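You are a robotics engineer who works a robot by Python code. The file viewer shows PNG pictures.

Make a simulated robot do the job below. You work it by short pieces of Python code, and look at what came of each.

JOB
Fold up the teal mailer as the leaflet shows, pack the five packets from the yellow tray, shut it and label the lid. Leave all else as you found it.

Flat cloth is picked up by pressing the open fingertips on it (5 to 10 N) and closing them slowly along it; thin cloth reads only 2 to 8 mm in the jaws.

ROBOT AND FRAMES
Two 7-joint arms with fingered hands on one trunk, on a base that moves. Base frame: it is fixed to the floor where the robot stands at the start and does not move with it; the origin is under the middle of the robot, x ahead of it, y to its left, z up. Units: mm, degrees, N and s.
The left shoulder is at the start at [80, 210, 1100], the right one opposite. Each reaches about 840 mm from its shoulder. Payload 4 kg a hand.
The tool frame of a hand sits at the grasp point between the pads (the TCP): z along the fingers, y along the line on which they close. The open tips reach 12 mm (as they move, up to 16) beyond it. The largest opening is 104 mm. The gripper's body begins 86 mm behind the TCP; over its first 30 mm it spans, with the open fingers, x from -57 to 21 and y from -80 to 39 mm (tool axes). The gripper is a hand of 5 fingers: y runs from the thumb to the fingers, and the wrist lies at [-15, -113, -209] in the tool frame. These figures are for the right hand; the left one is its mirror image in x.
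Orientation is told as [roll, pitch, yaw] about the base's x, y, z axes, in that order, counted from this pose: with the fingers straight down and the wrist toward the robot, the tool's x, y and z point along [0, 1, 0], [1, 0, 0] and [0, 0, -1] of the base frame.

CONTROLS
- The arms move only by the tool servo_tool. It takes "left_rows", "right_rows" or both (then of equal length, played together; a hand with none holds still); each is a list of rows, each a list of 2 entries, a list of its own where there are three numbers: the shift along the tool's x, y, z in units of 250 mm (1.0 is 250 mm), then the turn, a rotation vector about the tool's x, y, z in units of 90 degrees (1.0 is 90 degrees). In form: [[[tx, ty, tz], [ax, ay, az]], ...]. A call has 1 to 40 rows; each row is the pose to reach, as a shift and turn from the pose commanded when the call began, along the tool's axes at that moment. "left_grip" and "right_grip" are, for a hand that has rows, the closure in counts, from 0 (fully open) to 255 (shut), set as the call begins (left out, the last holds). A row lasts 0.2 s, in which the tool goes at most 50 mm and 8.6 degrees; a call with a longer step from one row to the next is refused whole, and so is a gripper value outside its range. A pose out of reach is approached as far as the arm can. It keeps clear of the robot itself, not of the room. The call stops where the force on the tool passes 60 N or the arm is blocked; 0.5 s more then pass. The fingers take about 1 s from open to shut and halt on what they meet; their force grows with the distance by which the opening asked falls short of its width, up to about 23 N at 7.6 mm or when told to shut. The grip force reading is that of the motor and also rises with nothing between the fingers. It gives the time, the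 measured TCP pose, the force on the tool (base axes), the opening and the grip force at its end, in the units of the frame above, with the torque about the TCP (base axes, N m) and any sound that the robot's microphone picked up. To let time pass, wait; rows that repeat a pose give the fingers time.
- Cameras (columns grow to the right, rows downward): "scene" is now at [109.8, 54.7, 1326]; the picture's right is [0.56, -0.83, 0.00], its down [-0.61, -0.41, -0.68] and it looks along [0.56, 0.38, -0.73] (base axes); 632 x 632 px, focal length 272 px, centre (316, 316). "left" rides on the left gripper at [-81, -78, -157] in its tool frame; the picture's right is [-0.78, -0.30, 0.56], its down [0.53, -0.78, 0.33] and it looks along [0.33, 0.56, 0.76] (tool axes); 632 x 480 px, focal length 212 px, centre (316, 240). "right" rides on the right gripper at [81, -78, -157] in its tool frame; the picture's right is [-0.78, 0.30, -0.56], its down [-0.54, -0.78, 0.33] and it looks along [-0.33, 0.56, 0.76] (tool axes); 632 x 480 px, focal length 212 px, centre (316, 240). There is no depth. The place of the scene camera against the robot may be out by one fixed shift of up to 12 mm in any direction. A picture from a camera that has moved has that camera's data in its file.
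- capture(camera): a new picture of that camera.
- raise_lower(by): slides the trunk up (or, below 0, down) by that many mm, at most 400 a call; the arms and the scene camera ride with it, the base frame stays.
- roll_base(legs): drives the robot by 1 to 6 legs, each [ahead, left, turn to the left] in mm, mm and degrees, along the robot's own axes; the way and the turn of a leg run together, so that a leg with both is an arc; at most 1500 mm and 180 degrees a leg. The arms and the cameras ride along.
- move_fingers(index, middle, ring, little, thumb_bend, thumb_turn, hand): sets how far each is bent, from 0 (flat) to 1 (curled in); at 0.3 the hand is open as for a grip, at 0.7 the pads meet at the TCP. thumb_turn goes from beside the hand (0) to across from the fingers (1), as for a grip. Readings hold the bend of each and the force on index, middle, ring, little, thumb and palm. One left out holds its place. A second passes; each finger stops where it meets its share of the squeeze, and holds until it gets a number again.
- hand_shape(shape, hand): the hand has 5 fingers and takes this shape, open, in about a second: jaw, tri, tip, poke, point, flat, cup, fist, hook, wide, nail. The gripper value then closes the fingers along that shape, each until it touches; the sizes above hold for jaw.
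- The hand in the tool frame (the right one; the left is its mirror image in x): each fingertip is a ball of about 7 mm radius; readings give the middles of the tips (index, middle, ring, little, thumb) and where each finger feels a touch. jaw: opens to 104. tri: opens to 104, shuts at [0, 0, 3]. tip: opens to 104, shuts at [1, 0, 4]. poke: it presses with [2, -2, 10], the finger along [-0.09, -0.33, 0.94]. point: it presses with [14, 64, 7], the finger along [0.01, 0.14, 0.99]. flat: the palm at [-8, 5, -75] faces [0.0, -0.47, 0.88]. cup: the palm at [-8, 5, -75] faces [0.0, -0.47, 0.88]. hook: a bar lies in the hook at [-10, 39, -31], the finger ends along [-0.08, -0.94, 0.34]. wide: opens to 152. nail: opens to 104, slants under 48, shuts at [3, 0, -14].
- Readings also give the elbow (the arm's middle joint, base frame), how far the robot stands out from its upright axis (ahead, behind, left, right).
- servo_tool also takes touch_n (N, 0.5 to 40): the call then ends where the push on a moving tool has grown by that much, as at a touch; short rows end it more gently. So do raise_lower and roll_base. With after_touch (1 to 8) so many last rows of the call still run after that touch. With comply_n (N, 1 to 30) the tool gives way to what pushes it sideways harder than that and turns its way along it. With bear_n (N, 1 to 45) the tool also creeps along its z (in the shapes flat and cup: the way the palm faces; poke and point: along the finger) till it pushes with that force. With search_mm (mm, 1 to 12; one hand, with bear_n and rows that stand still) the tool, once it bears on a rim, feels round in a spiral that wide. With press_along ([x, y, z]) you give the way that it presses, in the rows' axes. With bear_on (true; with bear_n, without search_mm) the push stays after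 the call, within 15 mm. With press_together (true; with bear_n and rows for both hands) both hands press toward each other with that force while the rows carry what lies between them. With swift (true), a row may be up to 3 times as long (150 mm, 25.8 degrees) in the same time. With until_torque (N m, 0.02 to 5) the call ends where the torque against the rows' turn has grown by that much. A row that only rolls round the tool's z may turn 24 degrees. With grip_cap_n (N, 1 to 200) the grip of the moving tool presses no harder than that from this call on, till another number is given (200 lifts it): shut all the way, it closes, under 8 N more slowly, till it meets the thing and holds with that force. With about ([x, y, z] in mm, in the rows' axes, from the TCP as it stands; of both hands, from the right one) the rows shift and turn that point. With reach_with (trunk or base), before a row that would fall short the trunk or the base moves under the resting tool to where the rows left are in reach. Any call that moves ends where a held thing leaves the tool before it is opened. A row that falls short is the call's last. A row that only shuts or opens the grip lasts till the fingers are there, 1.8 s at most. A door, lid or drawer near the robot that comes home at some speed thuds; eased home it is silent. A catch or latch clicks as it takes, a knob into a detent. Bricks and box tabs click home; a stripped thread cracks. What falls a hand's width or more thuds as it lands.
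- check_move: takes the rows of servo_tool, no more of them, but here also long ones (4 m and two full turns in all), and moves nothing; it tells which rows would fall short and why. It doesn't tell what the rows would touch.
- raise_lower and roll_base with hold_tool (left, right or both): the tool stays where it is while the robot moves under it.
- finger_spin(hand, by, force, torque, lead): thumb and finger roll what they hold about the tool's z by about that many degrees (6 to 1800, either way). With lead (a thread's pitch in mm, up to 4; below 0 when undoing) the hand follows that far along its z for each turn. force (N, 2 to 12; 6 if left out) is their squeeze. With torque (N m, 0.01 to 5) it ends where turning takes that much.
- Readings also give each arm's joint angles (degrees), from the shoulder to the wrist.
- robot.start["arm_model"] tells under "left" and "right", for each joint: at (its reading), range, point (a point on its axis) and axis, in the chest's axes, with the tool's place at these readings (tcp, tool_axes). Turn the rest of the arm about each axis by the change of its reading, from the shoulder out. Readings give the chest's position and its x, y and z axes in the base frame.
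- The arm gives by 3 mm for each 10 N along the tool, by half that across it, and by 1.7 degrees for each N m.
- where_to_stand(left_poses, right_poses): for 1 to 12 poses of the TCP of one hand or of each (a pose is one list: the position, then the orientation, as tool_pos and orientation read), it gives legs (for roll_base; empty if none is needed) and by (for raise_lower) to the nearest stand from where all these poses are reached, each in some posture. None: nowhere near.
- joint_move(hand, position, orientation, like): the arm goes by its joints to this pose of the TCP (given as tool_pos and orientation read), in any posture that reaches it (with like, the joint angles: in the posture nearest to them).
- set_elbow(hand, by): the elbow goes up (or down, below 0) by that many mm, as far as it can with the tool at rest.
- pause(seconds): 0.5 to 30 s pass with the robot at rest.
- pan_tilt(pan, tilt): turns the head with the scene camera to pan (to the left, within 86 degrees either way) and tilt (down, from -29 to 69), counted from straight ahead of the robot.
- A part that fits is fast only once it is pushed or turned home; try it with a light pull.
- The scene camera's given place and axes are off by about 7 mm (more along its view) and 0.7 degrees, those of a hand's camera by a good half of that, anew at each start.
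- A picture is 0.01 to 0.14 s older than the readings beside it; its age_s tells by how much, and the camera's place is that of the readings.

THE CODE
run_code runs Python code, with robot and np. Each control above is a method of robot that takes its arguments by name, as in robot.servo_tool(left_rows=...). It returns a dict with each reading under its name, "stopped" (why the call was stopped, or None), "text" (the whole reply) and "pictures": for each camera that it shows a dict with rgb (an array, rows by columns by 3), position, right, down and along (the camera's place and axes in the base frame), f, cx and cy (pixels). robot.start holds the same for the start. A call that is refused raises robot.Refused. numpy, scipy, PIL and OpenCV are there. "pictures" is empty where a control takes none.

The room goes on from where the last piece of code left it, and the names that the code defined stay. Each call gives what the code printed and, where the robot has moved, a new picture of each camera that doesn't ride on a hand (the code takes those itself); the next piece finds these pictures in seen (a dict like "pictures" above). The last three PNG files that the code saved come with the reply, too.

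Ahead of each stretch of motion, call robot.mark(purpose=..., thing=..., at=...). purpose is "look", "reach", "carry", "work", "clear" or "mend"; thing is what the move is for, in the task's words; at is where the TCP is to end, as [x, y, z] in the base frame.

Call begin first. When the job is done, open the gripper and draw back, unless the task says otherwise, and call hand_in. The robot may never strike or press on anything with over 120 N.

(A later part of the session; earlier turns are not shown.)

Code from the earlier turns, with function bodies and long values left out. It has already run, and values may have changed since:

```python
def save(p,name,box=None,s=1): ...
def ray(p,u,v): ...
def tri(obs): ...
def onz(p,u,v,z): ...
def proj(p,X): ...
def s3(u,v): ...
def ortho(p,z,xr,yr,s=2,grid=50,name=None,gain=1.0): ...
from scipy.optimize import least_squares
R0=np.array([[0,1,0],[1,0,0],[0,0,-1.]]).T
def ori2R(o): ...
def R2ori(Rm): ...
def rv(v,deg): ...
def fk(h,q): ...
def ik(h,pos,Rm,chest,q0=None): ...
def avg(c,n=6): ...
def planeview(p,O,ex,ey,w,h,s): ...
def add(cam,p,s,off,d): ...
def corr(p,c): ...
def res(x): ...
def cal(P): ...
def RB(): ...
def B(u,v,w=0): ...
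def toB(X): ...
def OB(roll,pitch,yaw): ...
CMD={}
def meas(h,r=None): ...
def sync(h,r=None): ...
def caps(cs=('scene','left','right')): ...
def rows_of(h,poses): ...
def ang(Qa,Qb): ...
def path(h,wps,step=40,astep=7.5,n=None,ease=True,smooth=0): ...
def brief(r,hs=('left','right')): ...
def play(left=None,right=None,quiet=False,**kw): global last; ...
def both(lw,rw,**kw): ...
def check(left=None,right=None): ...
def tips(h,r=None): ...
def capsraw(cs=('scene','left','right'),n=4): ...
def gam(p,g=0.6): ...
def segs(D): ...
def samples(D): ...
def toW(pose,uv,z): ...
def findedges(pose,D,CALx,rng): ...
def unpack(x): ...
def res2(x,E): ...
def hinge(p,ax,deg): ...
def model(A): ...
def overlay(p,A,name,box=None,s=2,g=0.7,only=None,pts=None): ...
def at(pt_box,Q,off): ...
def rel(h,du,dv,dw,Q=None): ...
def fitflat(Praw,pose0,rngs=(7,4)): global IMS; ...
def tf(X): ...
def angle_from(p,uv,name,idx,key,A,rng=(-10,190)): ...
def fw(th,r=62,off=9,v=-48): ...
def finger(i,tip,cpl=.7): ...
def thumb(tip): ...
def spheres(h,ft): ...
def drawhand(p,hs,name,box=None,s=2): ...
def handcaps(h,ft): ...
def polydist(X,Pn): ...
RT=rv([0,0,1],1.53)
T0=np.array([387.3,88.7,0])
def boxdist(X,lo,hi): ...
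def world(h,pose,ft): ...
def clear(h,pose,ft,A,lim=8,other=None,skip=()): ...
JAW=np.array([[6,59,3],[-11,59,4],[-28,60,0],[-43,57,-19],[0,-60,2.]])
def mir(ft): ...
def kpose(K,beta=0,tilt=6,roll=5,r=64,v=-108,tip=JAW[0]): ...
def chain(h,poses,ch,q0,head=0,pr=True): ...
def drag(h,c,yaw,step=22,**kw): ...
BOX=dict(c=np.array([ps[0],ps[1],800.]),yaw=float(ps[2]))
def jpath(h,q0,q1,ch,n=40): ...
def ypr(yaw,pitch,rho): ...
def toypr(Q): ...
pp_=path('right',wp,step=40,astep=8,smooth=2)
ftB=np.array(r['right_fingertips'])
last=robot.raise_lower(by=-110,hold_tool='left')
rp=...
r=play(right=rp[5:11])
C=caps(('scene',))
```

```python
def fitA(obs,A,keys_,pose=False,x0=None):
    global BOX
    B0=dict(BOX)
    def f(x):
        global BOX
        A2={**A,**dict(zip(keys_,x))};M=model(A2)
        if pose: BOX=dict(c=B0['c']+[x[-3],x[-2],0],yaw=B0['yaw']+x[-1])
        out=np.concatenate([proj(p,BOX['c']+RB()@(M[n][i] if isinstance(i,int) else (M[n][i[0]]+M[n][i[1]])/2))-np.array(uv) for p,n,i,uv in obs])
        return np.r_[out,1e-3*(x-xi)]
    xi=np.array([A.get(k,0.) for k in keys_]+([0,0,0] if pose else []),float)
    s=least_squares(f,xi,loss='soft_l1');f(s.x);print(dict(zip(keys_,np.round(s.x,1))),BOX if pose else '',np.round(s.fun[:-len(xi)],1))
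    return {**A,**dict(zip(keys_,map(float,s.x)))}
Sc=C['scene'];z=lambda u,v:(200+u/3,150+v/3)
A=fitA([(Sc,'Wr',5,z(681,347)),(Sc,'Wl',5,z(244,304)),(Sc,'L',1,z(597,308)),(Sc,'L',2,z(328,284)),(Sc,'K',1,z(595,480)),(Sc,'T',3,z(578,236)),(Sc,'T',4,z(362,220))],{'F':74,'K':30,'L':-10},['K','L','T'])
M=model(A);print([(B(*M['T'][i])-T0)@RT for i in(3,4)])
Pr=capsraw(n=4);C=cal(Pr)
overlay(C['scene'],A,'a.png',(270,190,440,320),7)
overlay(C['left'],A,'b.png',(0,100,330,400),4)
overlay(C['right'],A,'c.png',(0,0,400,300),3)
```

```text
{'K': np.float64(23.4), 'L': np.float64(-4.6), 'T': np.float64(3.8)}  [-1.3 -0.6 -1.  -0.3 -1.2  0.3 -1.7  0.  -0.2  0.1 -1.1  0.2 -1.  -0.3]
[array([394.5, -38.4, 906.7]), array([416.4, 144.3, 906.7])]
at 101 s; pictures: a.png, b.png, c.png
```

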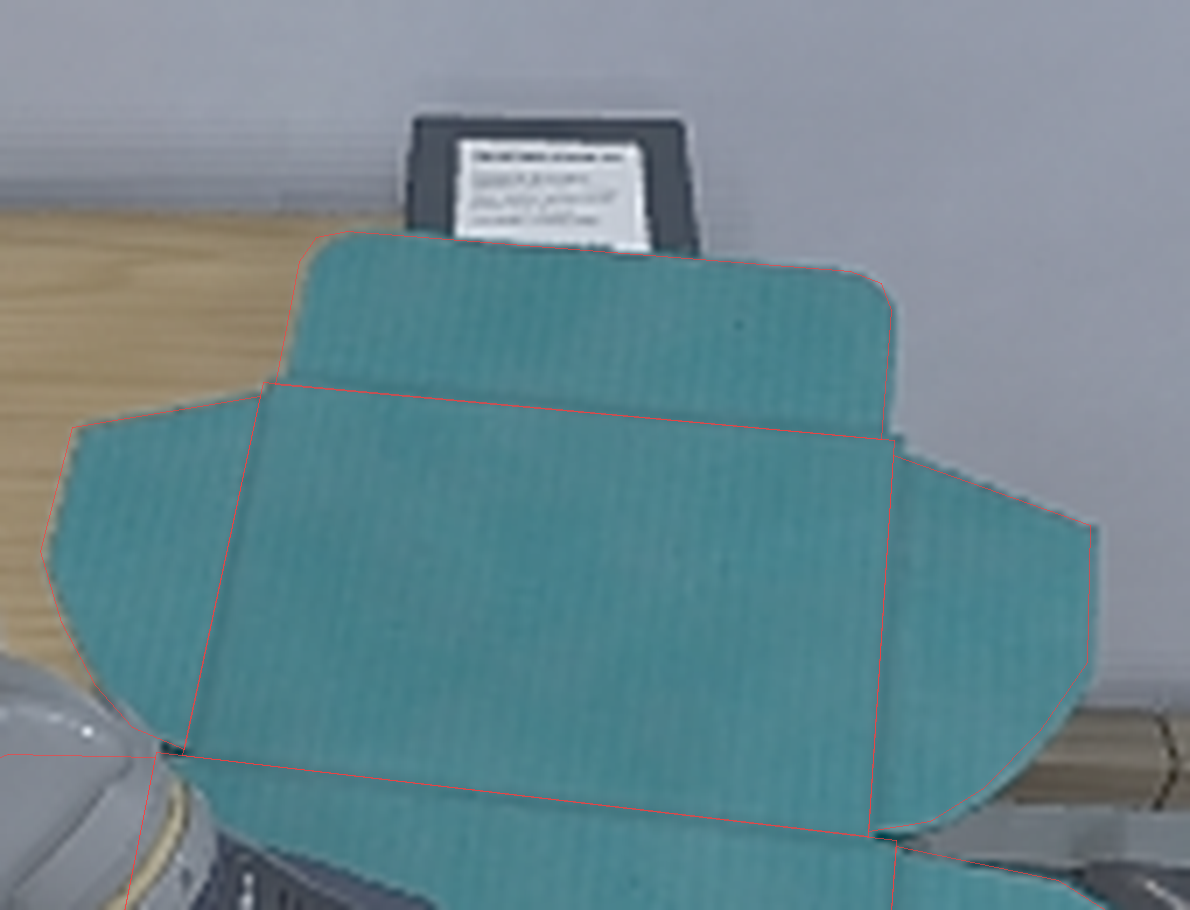

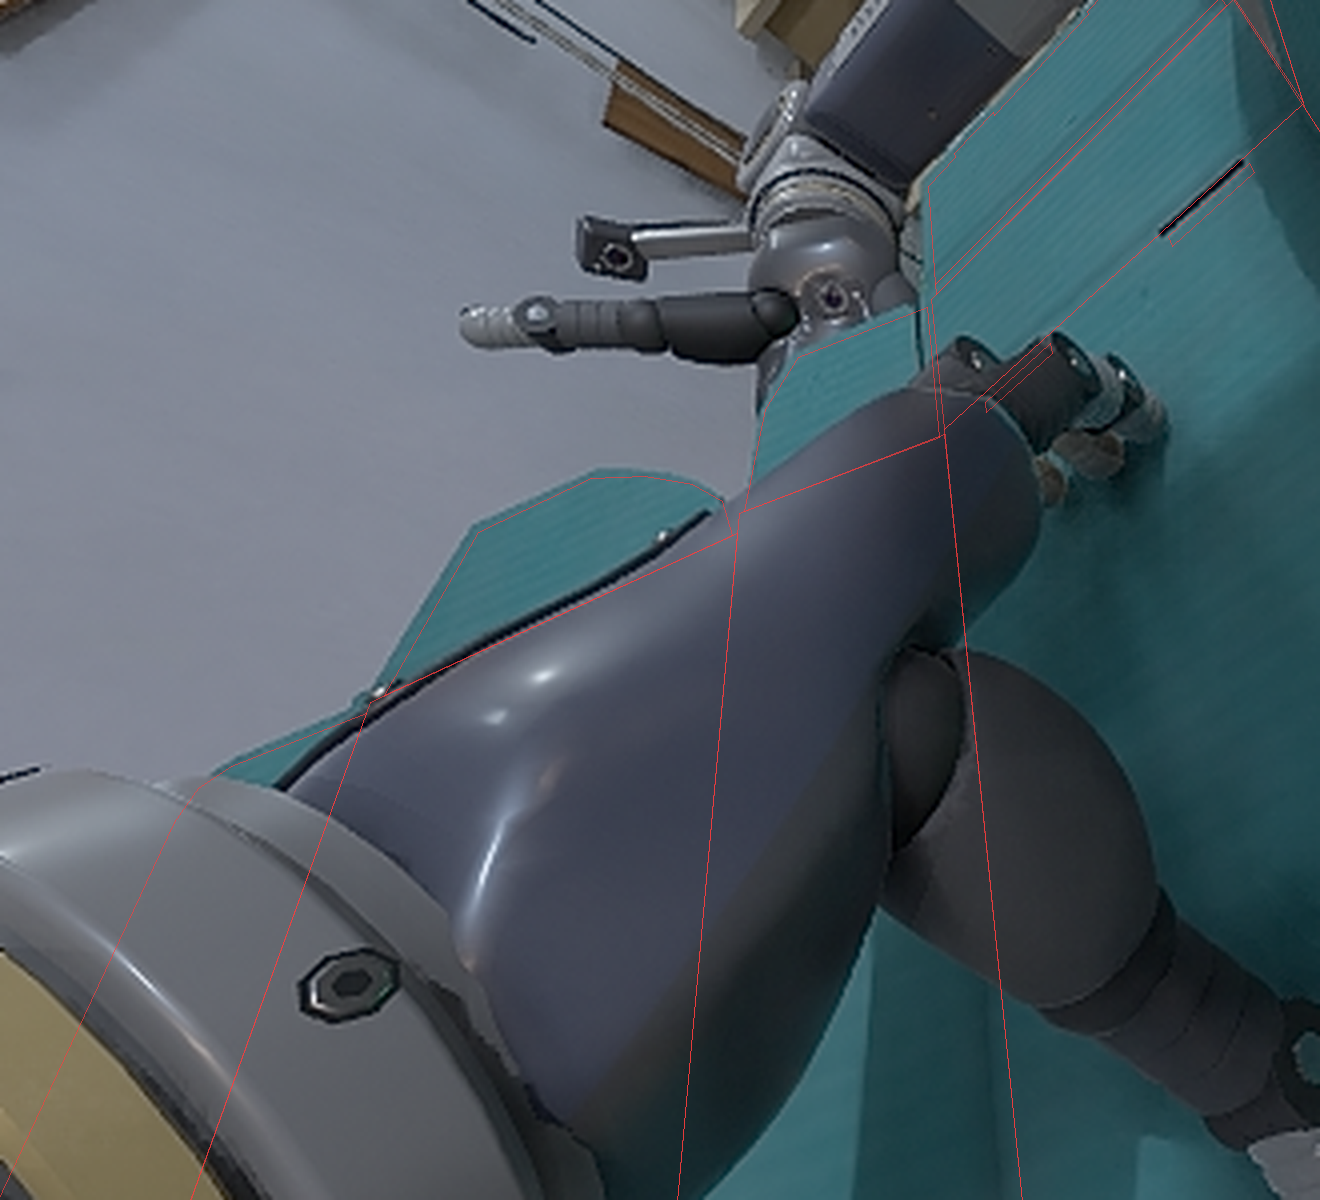

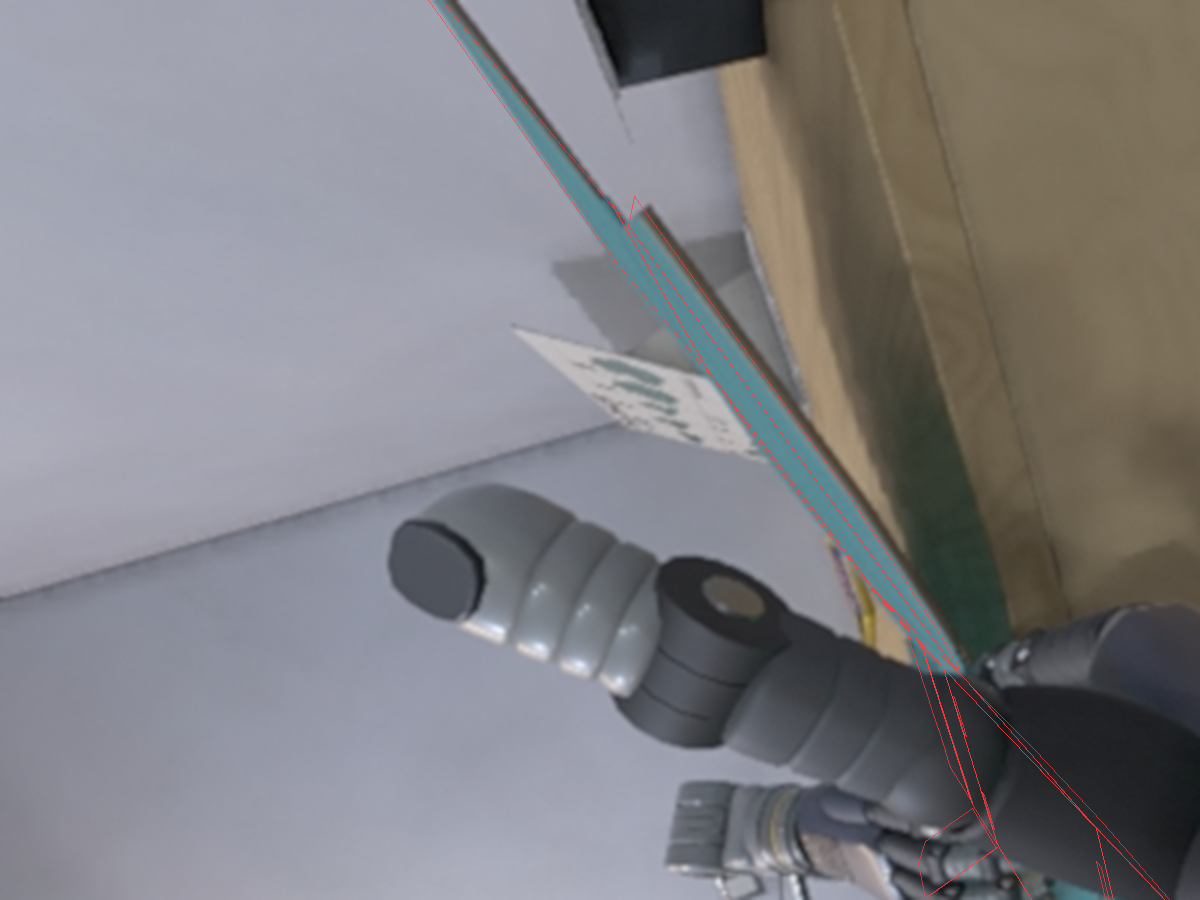

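```python
r=play(right=[kpose(K,be,v=-102+6*min(1,(K-31)/30),r=66) for K,be in zip(np.linspace(37,90,9),np.linspace(4,12,9))])
print(toB(tips('right'))[:2],r['right_torque'])
C=caps()
A={'F':74,'K':84}
overlay(C['scene'],A,'a.png',(180,100,560,470),3)
overlay(C['left'],A,'b.png',None,2)
overlay(C['right'],A,'c.png',None,2)
```

```text
t 103.5 stopped: None
  left pos [437.7, 220.1, 795.5] box [-1.9 34.7 -4.5] ori [0.4, -1.1, -94.7] F [-2.8, 0.5, 14.6] gap 151.9 ff [0.0, 7.9, 0.1, 0.1, 6.2, 0.0]
  right pos [470.5, 40.6, 864.2] box [  47.3 -141.    64.2] ori [78.2, 3.9, 37.4] F [3.1, -1.8, -1.1] gap 156.6 ff [3.1, 0.6, 0.0, 0.0, 0.0, 0.0]
   left_still pressing with 14
   left_touch [None, [7.5, 86.7, -6.8], None, None, [0.1, -83.5, -9.8]]
   right_touch [[6.9, 57.9, 5.1], [-10.2, 56.2, 8.0], None, None, None]
   right joints allow a turn about the tool's z of [120.0, -60.0]
[[  90.2  -97.2   64.9]
 [  90.3 -100.1   48.5]] [-0.09, 0.04, -0.21]
at 103 s; pictures: scene, a.png, b.png, c.png
```

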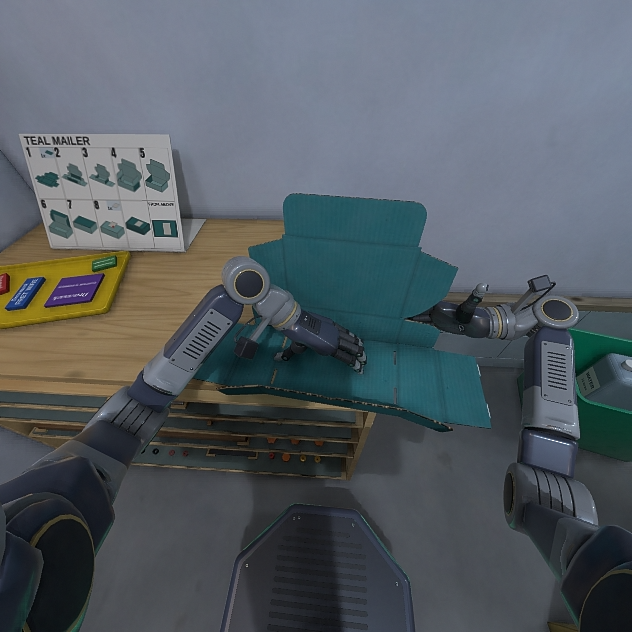

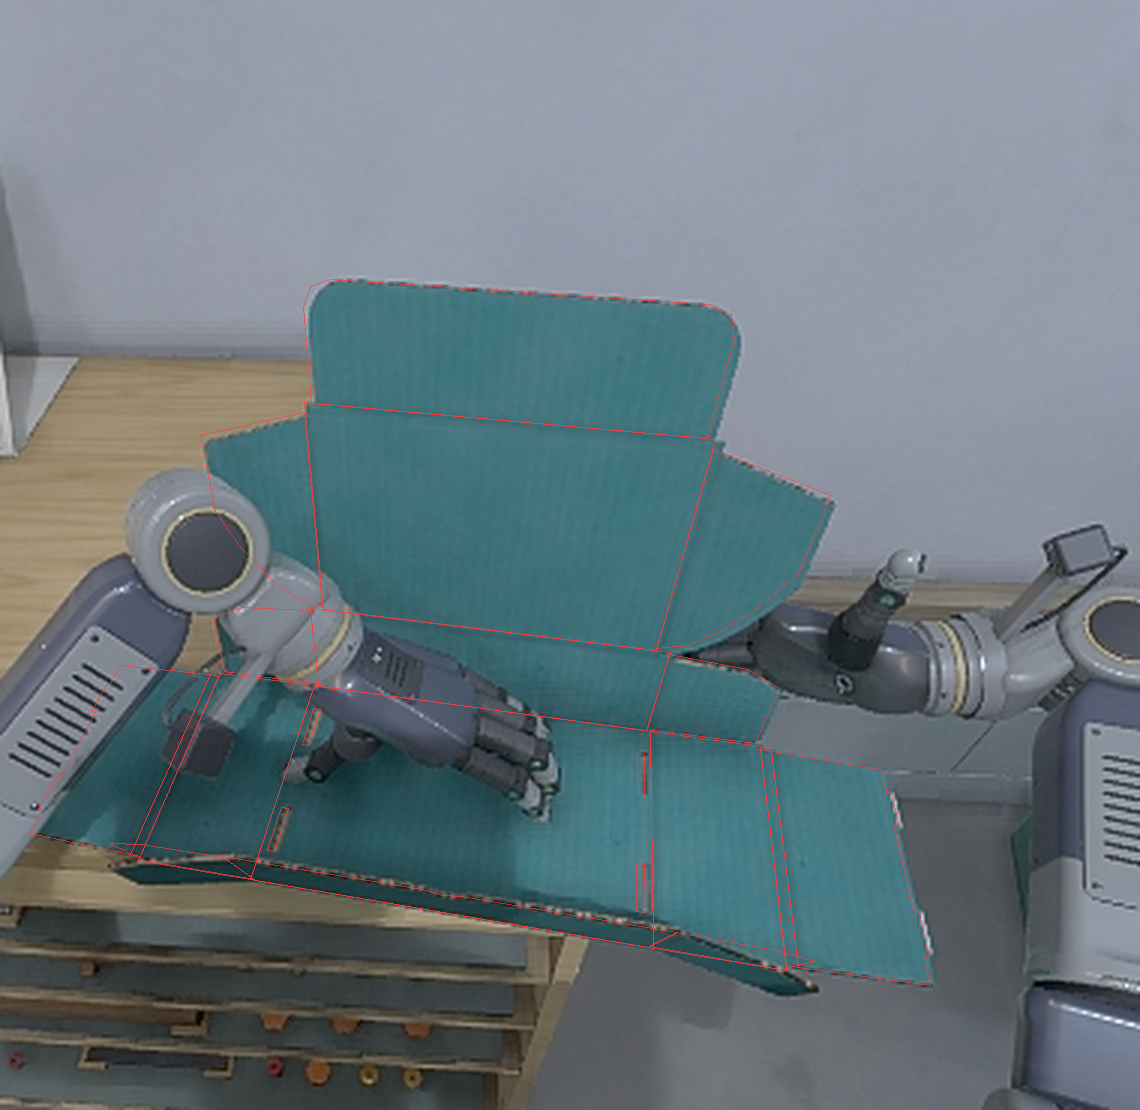

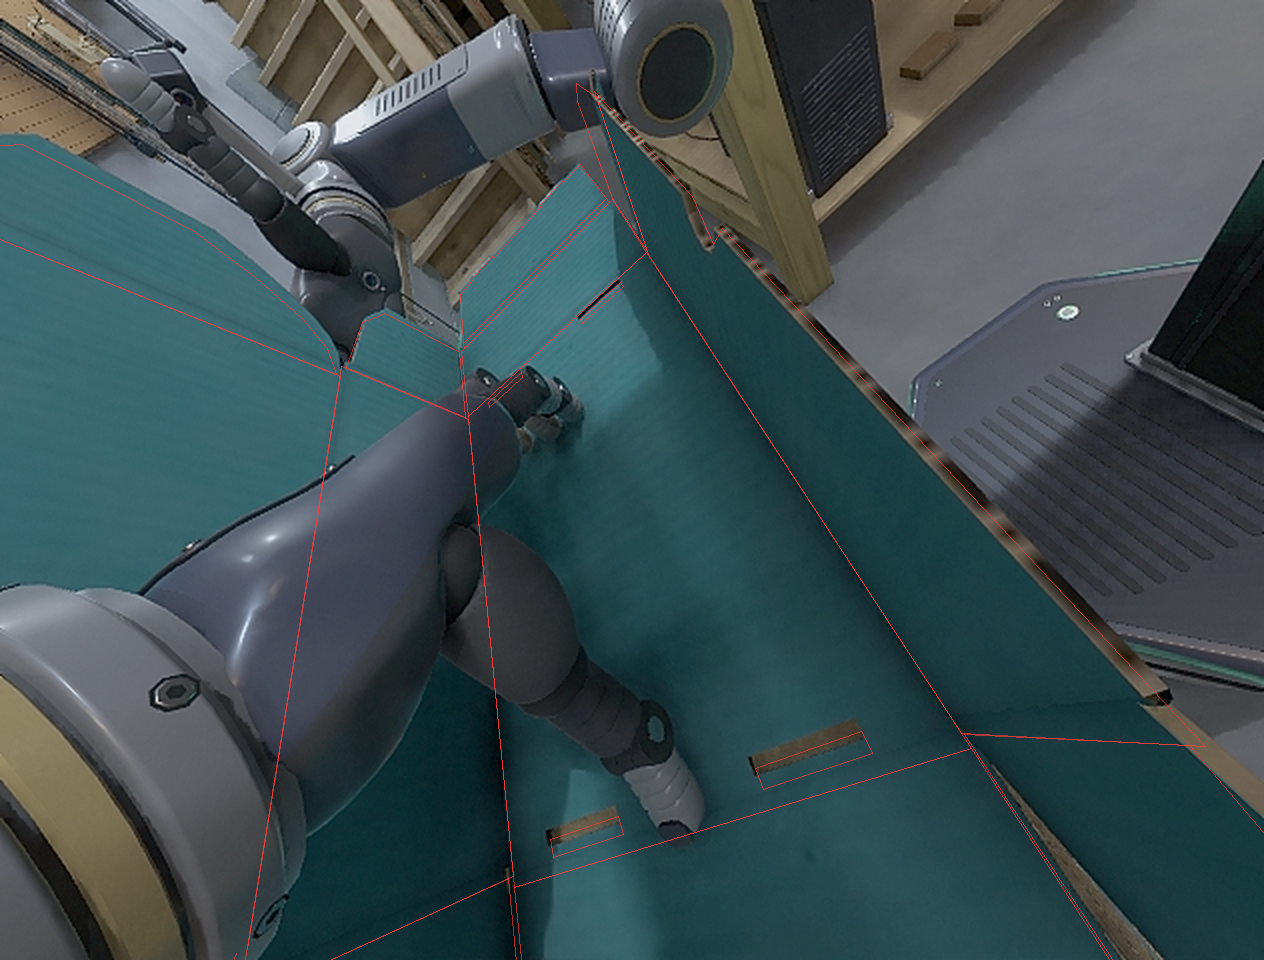

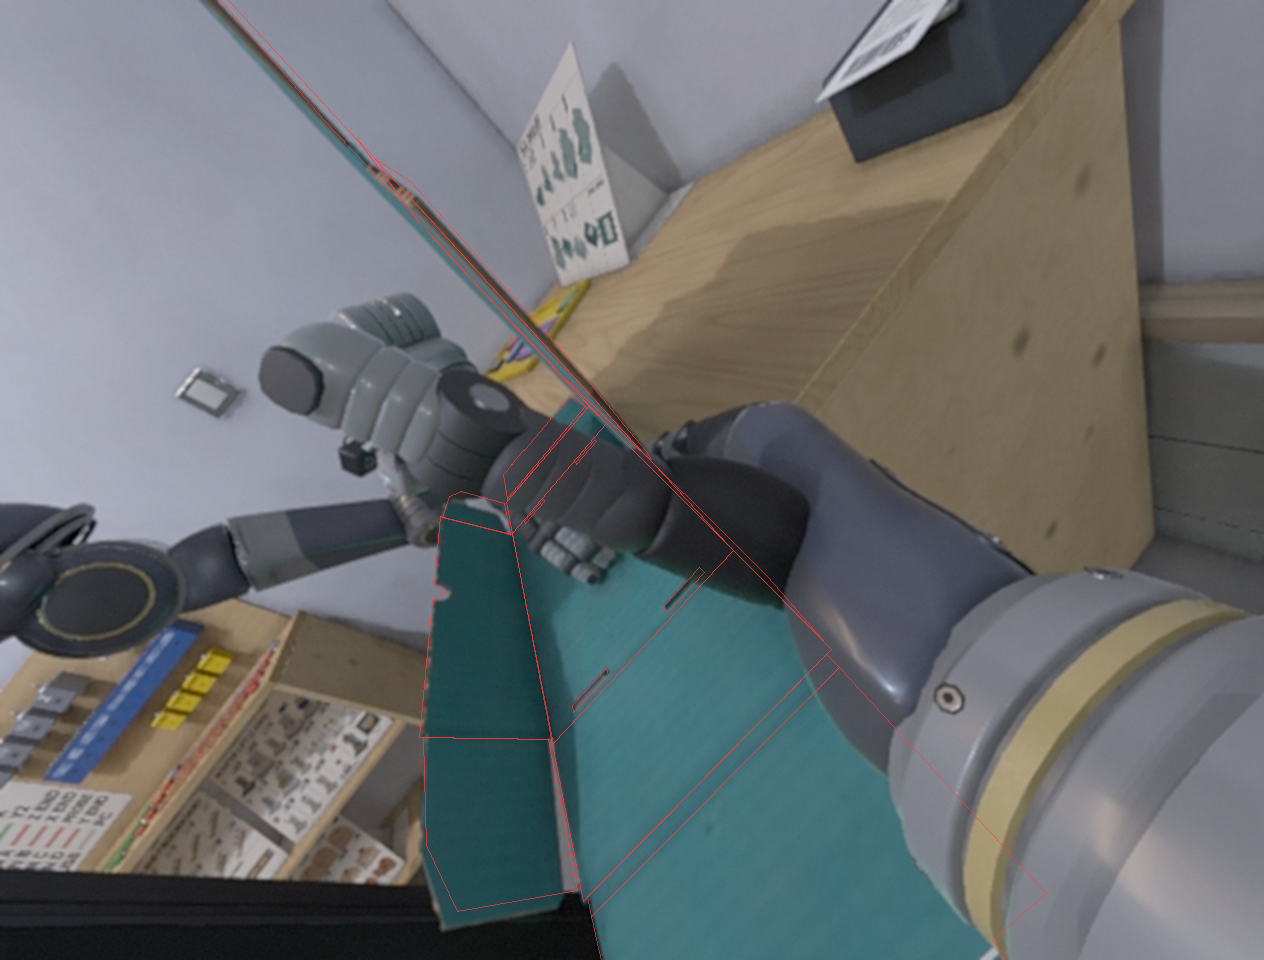

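```python
ftL=np.array(last['left_fingertips']);SL=spheres('left',ftL);res_=[]
for yaw in(-90,-75,-60,-105):
  for roll in(0,-12,12):
    Ql=RB()@rv([0,0,1],yaw)@rv([0,1,0],-.8)@rv([1,0,0],roll)@R0
    for u in(-50,-35,-20):
      for v in(95,105,115,125,140,155):
        ps_=at((u,v,9.5),Ql,ftL[1]);th=toB(ps_[0]+Ql@ftL[4])
        if th[1]>274 or abs(th[0])>68: continue
        w=min([99]+[c[0] for K in(100,115,128,138) for c in clear('left',ps_,SL,{'F':74,'K':K,'EFl':-15},lim=30,skip=('base','table','Ol','Il','Sl','disp','label','Or','Ir','Sr','Wr','EKr','EFr'))[:1]])
        res_.append((w,yaw,roll,u,v,th.round().tolist()))
for x_ in sorted(res_,reverse=True)[:14]: print(x_)
```

```text
(-6, -90, 12, -50, 105, [-60.0, 272.0, 8.0])
(-6, -90, -12, -50, 105, [-59.0, 272.0, 12.0])
(-7, -90, 12, -50, 95, [-60.0, 262.0, 8.0])
(-9, -90, 0, -35, 105, [-45.0, 272.0, 10.0])
(-9, -90, -12, -35, 105, [-44.0, 272.0, 12.0])
(-9, -105, 0, -20, 105, [14.0, 269.0, 10.0])
(-10, -90, 12, -20, 105, [-30.0, 272.0, 8.0])
(-10, -90, 12, -20, 95, [-30.0, 262.0, 8.0])
(-10, -90, 0, -50, 105, [-60.0, 272.0, 10.0])
(-10, -105, 12, -35, 105, [-2.0, 269.0, 8.0])
(-11, -90, -12, -20, 105, [-29.0, 272.0, 12.0])
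(-12, -90, 0, -20, 105, [-30.0, 272.0, 10.0])
(-12, -105, 12, -20, 105, [13.0, 269.0, 8.0])
(-12, -105, 12, -35, 95, [-2.0, 259.0, 8.0])
at 103 s; pictures: none, as the robot has not moved
```

```python
ftM=mir(JAW);SM=spheres('left',ftM);res_=[]
for yaw in(-90,-105,-120,-75,-60):
    Ql=OB(0,-2,yaw)
    for u in(-45,-30,-15,0):
      for v in(145,152,160,170):
        ps_=at((u,v,9.5),Ql,ftM[1]);th=toB(ps_[0]+Ql@ftM[4])
        if th[1]>272 or not -62<th[0]<66: continue
        w=min([(99,)]+[c for K in(100,115,128,138) for c in clear('left',ps_,SM,{'F':74,'K':K,'EFl':-15},lim=30,skip=('base','table','Ol','Il','Sl','disp','label','Or','Ir','Sr','Wr','EKr','EFr'))[:1]])
        res_.append((w,yaw,u,v,th.round().tolist()))
for x_ in sorted(res_,reverse=True)[:16]: print(x_)
```

```text
((3, 'palm', 'Wl'), -120, -30, 160, [20.0, 269.0, 7.0])
((-1, 'palm', 'Wl'), -90, -45, 152, [-56.0, 271.0, 7.0])
((-1, 'f1.0', 'Wl'), -90, -30, 152, [-41.0, 271.0, 7.0])
((-1, 'f1.0', 'Wl'), -105, -30, 152, [-10.0, 270.0, 7.0])
((-2, 'palm', 'Wl'), -90, -15, 152, [-26.0, 271.0, 7.0])
((-3, 'palm', 'Wl'), -75, -15, 152, [-56.0, 264.0, 7.0])
((-3, 'f3.1', 'EKl'), -105, -15, 152, [5.0, 270.0, 7.0])
((-3, 'f3.1', 'EKl'), -120, -15, 160, [35.0, 269.0, 7.0])
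((-3, 'f2.0', 'Wl'), -120, -30, 152, [20.0, 261.0, 7.0])
((-4, 'palm', 'Wl'), -120, -45, 160, [5.0, 269.0, 7.0])
((-4, 'f3.1', 'EKl'), -120, -15, 152, [35.0, 261.0, 7.0])
((-5, 'palm', 'Wl'), -105, -45, 152, [-25.0, 270.0, 7.0])
((-5, 'f1.0', 'Wl'), -105, -15, 145, [5.0, 263.0, 7.0])
((-6, 'palm', 'Wl'), -90, -45, 145, [-56.0, 264.0, 7.0])
((-7, 'palm', 'Wl'), -90, -30, 145, [-41.0, 264.0, 7.0])
((-7, 'palm', 'Wl'), -120, -15, 145, [35.0, 254.0, 7.0])
at 103 s; pictures: none, as the robot has not moved
```

```python
ftN=JAW.copy();ftN[:4,1]=[46,46,47,46];ftN[4,1]=-47;ftN=mir(ftN);Ql=OB(0,-2,-105)
hl=at((-25,179,9.5),Ql,ftN[1]);print(toB(hl[0]+Ql@ftN[4]),[clear('left',hl,ftN,{'F':74,'K':K,'EFl':-15},lim=12,skip=('table','Ol','Il','Sl')) for K in(115,128,140)])
r=play(right=[kpose(K,be,v=-97,r=66) for K,be in zip(np.linspace(82,40,7),np.linspace(11,4,7))])
C=caps(('scene',));overlay(C['scene'],{'F':74,'K':40},'a.png',(180,100,560,470),3)
sync('left')
lp=path('left',[rel('left',0,4,16),(B(-8,130,28),OB(0,-2,-98)),(hl[0]+[0,0,12],Ql)],step=40,smooth=1)
for p in lp: print(clear('left',p,ftL,{'F':74,'K':45,'EFl':-15},lim=6),end='')
check(left=lp)
```

```text
[-11.6 271.7   8.3] [[], [], [(10, 'f1.0', 'Wl'), (10, 'f3.1', 'EKl'), (11, 'f2.0', 'Wl'), (11, 'f3.2', 'EKl'), (12, 'f3.0', 'Wl')]]
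t 105.2 stopped: None
  left pos [437.5, 220.1, 795.4] box [-2.1 34.7 -4.6] ori [0.4, -1.1, -94.7] F [-2.7, 0.8, 13.1] gap 151.9 ff [0.0, 7.3, 0.0, 0.0, 6.4, 0.1]
  right pos [526.4, 37.2, 862.0] box [ 103.3 -139.3   62. ] ori [123.3, 32.9, 49.9] F [0.0, 0.1, -0.5] gap 155.1 ff [0.7, 0.1, 0.0, 0.0, 0.0, 0.0]
   left_still pressing with 14
   left_touch [None, [8.6, 87.6, -6.9], None, None, [0.1, -84.0, -9.8]]
   right_touch [[7.3, 54.8, 7.4], None, None, None, None]
   right joints allow a turn about the tool's z of [30.0, -90.0]
[][][][][][][]every row is in reach
left fingertips at the last pose, as now bent (base frame): [[401.0, 337.0, 836.0], [417.0, 331.0, 835.0], [433.0, 326.0, 838.0], [452.0, 325.0, 859.0], [464.0, 492.0, 833.0]]
at 105 s; pictures: scene, a.png
```

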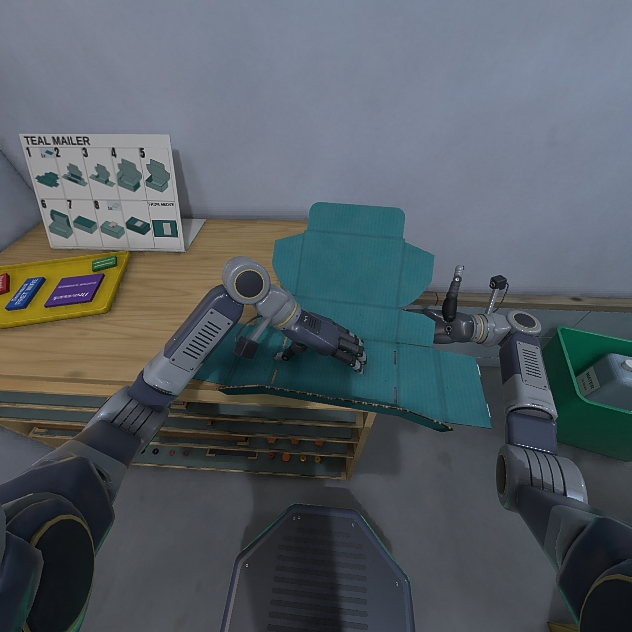

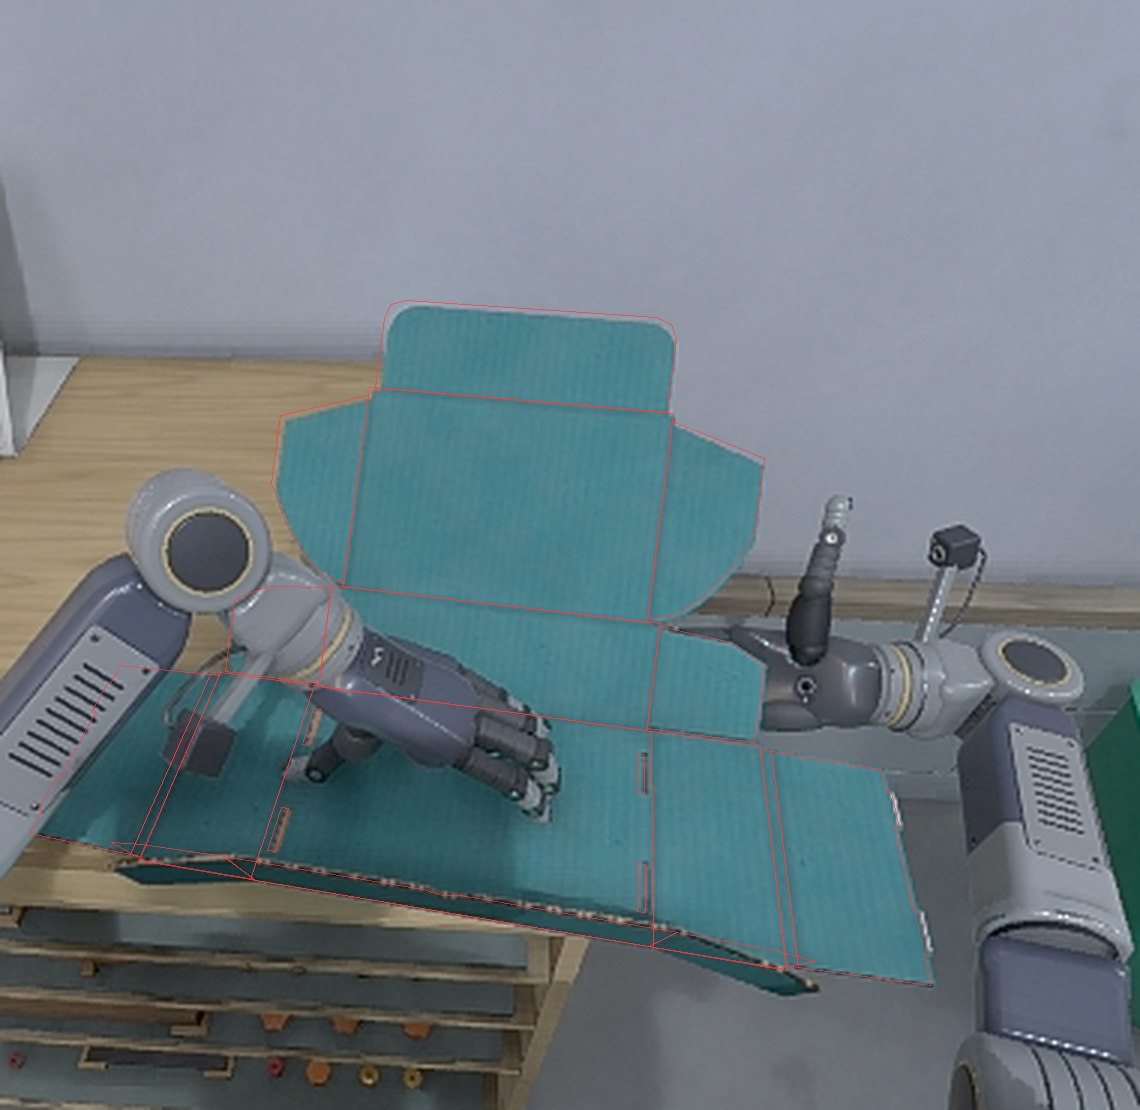

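```python
robot.mark(purpose="reach",thing="hold the mailer by its left side wall",at=list(map(float,hl[0])))
r=play(right=[kpose(33,3,v=-97,r=66),kpose(27,2,v=-98,r=66)],quiet=True);print(r['right_finger forces'])
lp=path('left',[rel('left',0,2,26),(B(-8,130,34),OB(0,-2,-98)),(hl[0]+[0,0,10],Ql)],step=40,smooth=0,ease=False)
r=play(left=lp,left_grip=124,quiet=True);ftN=np.array(r['left_fingertips']);print(ftN,toB(tips('left')))
r=play(left=path('left',[rel('left',0,0,-16)],step=4,ease=False),touch_n=5,quiet=True)
r=play(left=[CMD['left']]*4,bear_n=32,bear_on=True);print(toB(tips('left')))
Pr=capsraw(n=2);C=cal(Pr)
overlay(C['scene'],{'F':74,'K':30},'a.png',(130,100,560,470),3)
overlay(C['left'],{'F':74,'K':30},'b.png',None,2)
```

```text
[0.0, 0.0, 0.0, 0.0, 0.0, 0.0]
[[ -6.1  46.3   4.4]
 [ 10.8  46.2   3.6]
 [ 27.8  46.5  -0.1]
 [ 41.7  44.1 -13.6]
 [  0.4 -47.8   2.9]] [[-39.4 184.6  17.6]
 [-23.  180.4  18.2]
 [ -6.6 175.8  21.8]
 [  7.6 175.   35.1]
 [ -9.1 273.9  15.7]]
t 110.2 stopped: None
  left pos [434.5, 410.9, 812.9] box [-22.7 224.4  12.9] ori [0.2, -0.7, -110.1] F [-2.3, -1.6, 32.6] gap 78.7 ff [0.6, 8.6, 0.1, 0.0, 22.9, 0.1]
  right pos [537.6, 33.1, 853.7] box [ 114.8 -142.3   53.7] ori [137.2, 38.7, 56.5] F [-0.3, -0.3, 0.4] gap 154.9 ff [0.0, 0.0, 0.0, 0.0, 0.0, 0.0]
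   left_mean force [-1.66, -0.5, 22.73]
   left_still pressing with 32
   left_touch [[-10.0, 51.0, 10.9], [9.4, 45.9, 11.7], None, None, [2.3, -54.6, 10.0]]
   right_mean force [-0.26, 0.18, -0.28]
   left joints allow a turn about the tool's z of [110.0, -220.0]
[[-40.4 180.1   9.1]
 [-24.4 176.2  10. ]
 [ -7.7 172.3  13.7]
 [  6.3 171.2  27.2]
 [-10.7 271.7   9.7]]
at 110 s; pictures: scene, a.png, b.png
```

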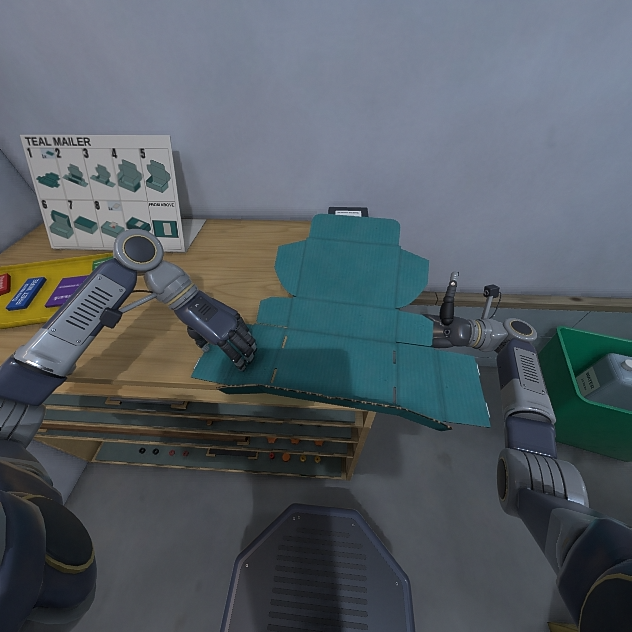

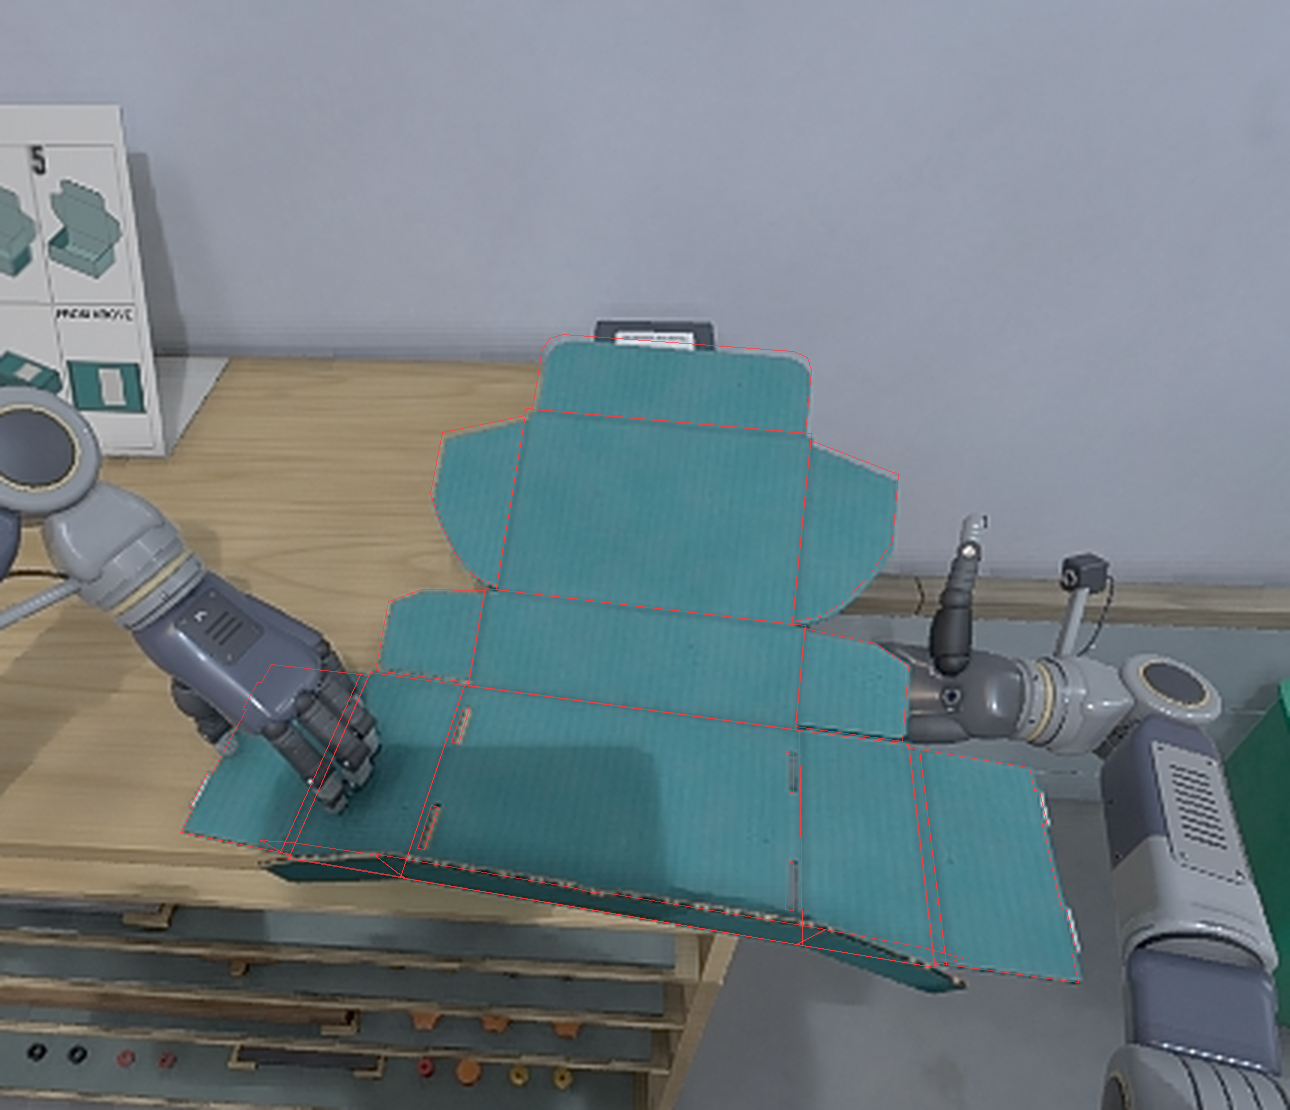

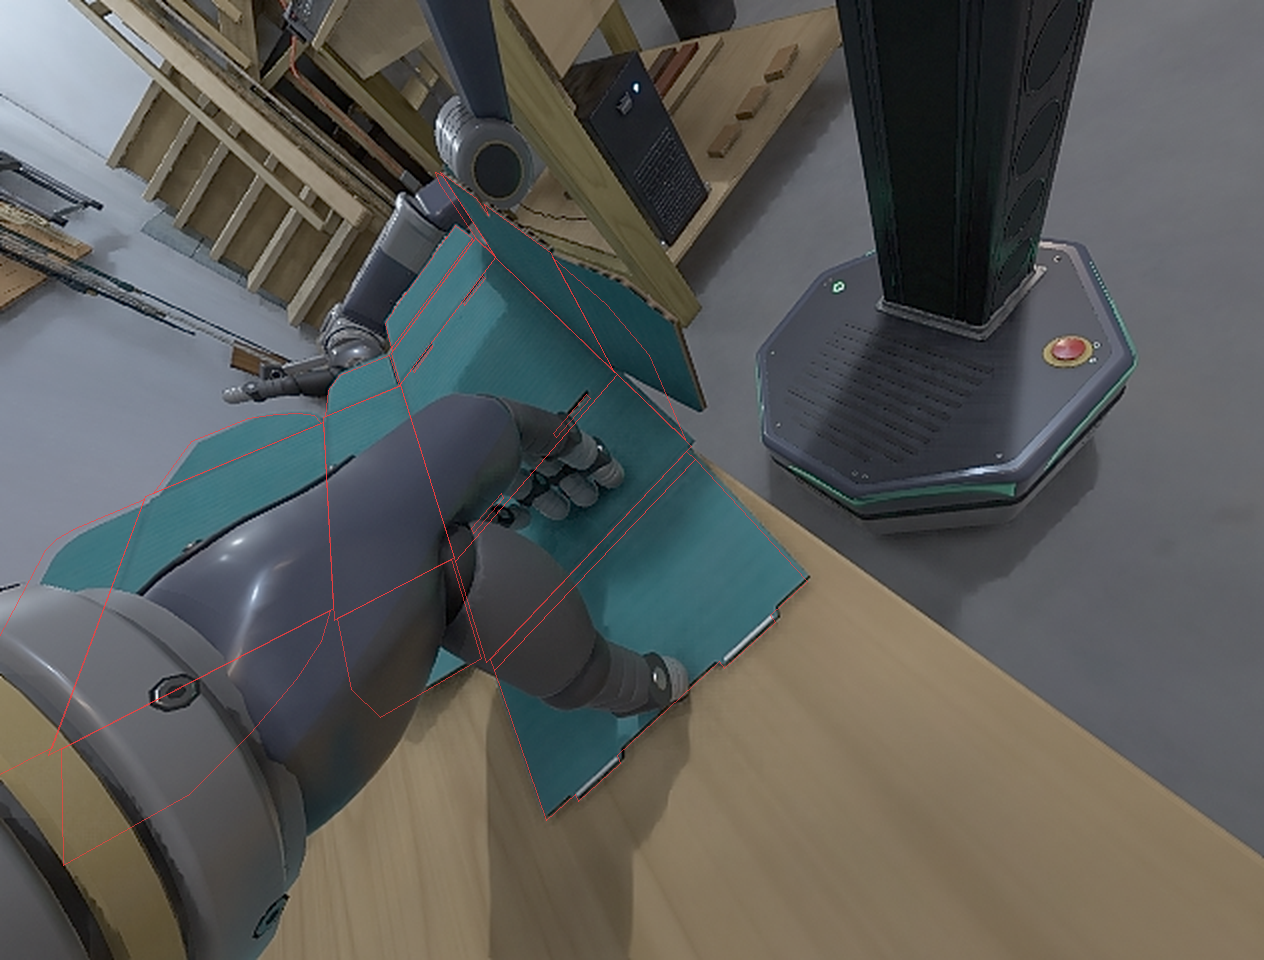

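```python
sync('left');p0,Q0=CMD['left'];piv=p0+Q0@ftN[4]
r=play(left=[(piv-Q0@rv([1,0,0],a)@ftN[4],Q0@rv([1,0,0],a)) for a in(1.2,2.4,2.4)],bear_n=32,bear_on=True,quiet=True);print(r['left_finger forces'])
robot.mark(purpose="work",thing="fold the back wall over to crease it",at=list(map(float,kpose(140,15,v=-94,r=67)[0])))
r=play(right=[kpose(K,be,v=-96,r=67) for K,be in zip(np.linspace(34,114,11),np.linspace(3,14,11))])
C=caps()
A={'F':74,'K':108}
overlay(C['scene'],A,'a.png',(130,100,560,470),3)
overlay(C['left'],A,'b.png',None,2)
overlay(C['right'],A,'c.png',None,2)
```

```text
[2.4, 19.6, 0.0, 0.1, 11.6, 0.1]
t 113.7 stopped: None
  left pos [434.4, 412.2, 814.6] box [-22.9 225.6  14.6] ori [0.5, -0.7, -110.6] F [-1.9, 4.5, 33.4] gap 76.2 ff [0.1, 23.4, 0.0, 0.1, 10.6, 0.0]
  right pos [444.9, 41.4, 851.3] box [  21.8 -142.6   51.3] ori [60.0, -12.0, 38.5] F [2.2, -0.8, -0.6] gap 156.7 ff [2.6, 0.2, 0.0, 0.0, 0.0, 0.0]
   left_still pressing with 32
   left_touch [None, [8.0, 46.7, 11.4], None, None, [-3.2, -51.7, 10.7]]
   right_touch [[5.6, 57.6, 5.1], None, None, None, None]
   right joints allow a turn about the tool's z of [170.0, -70.0]
at 114 s; pictures: scene, a.png, b.png, c.png
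```

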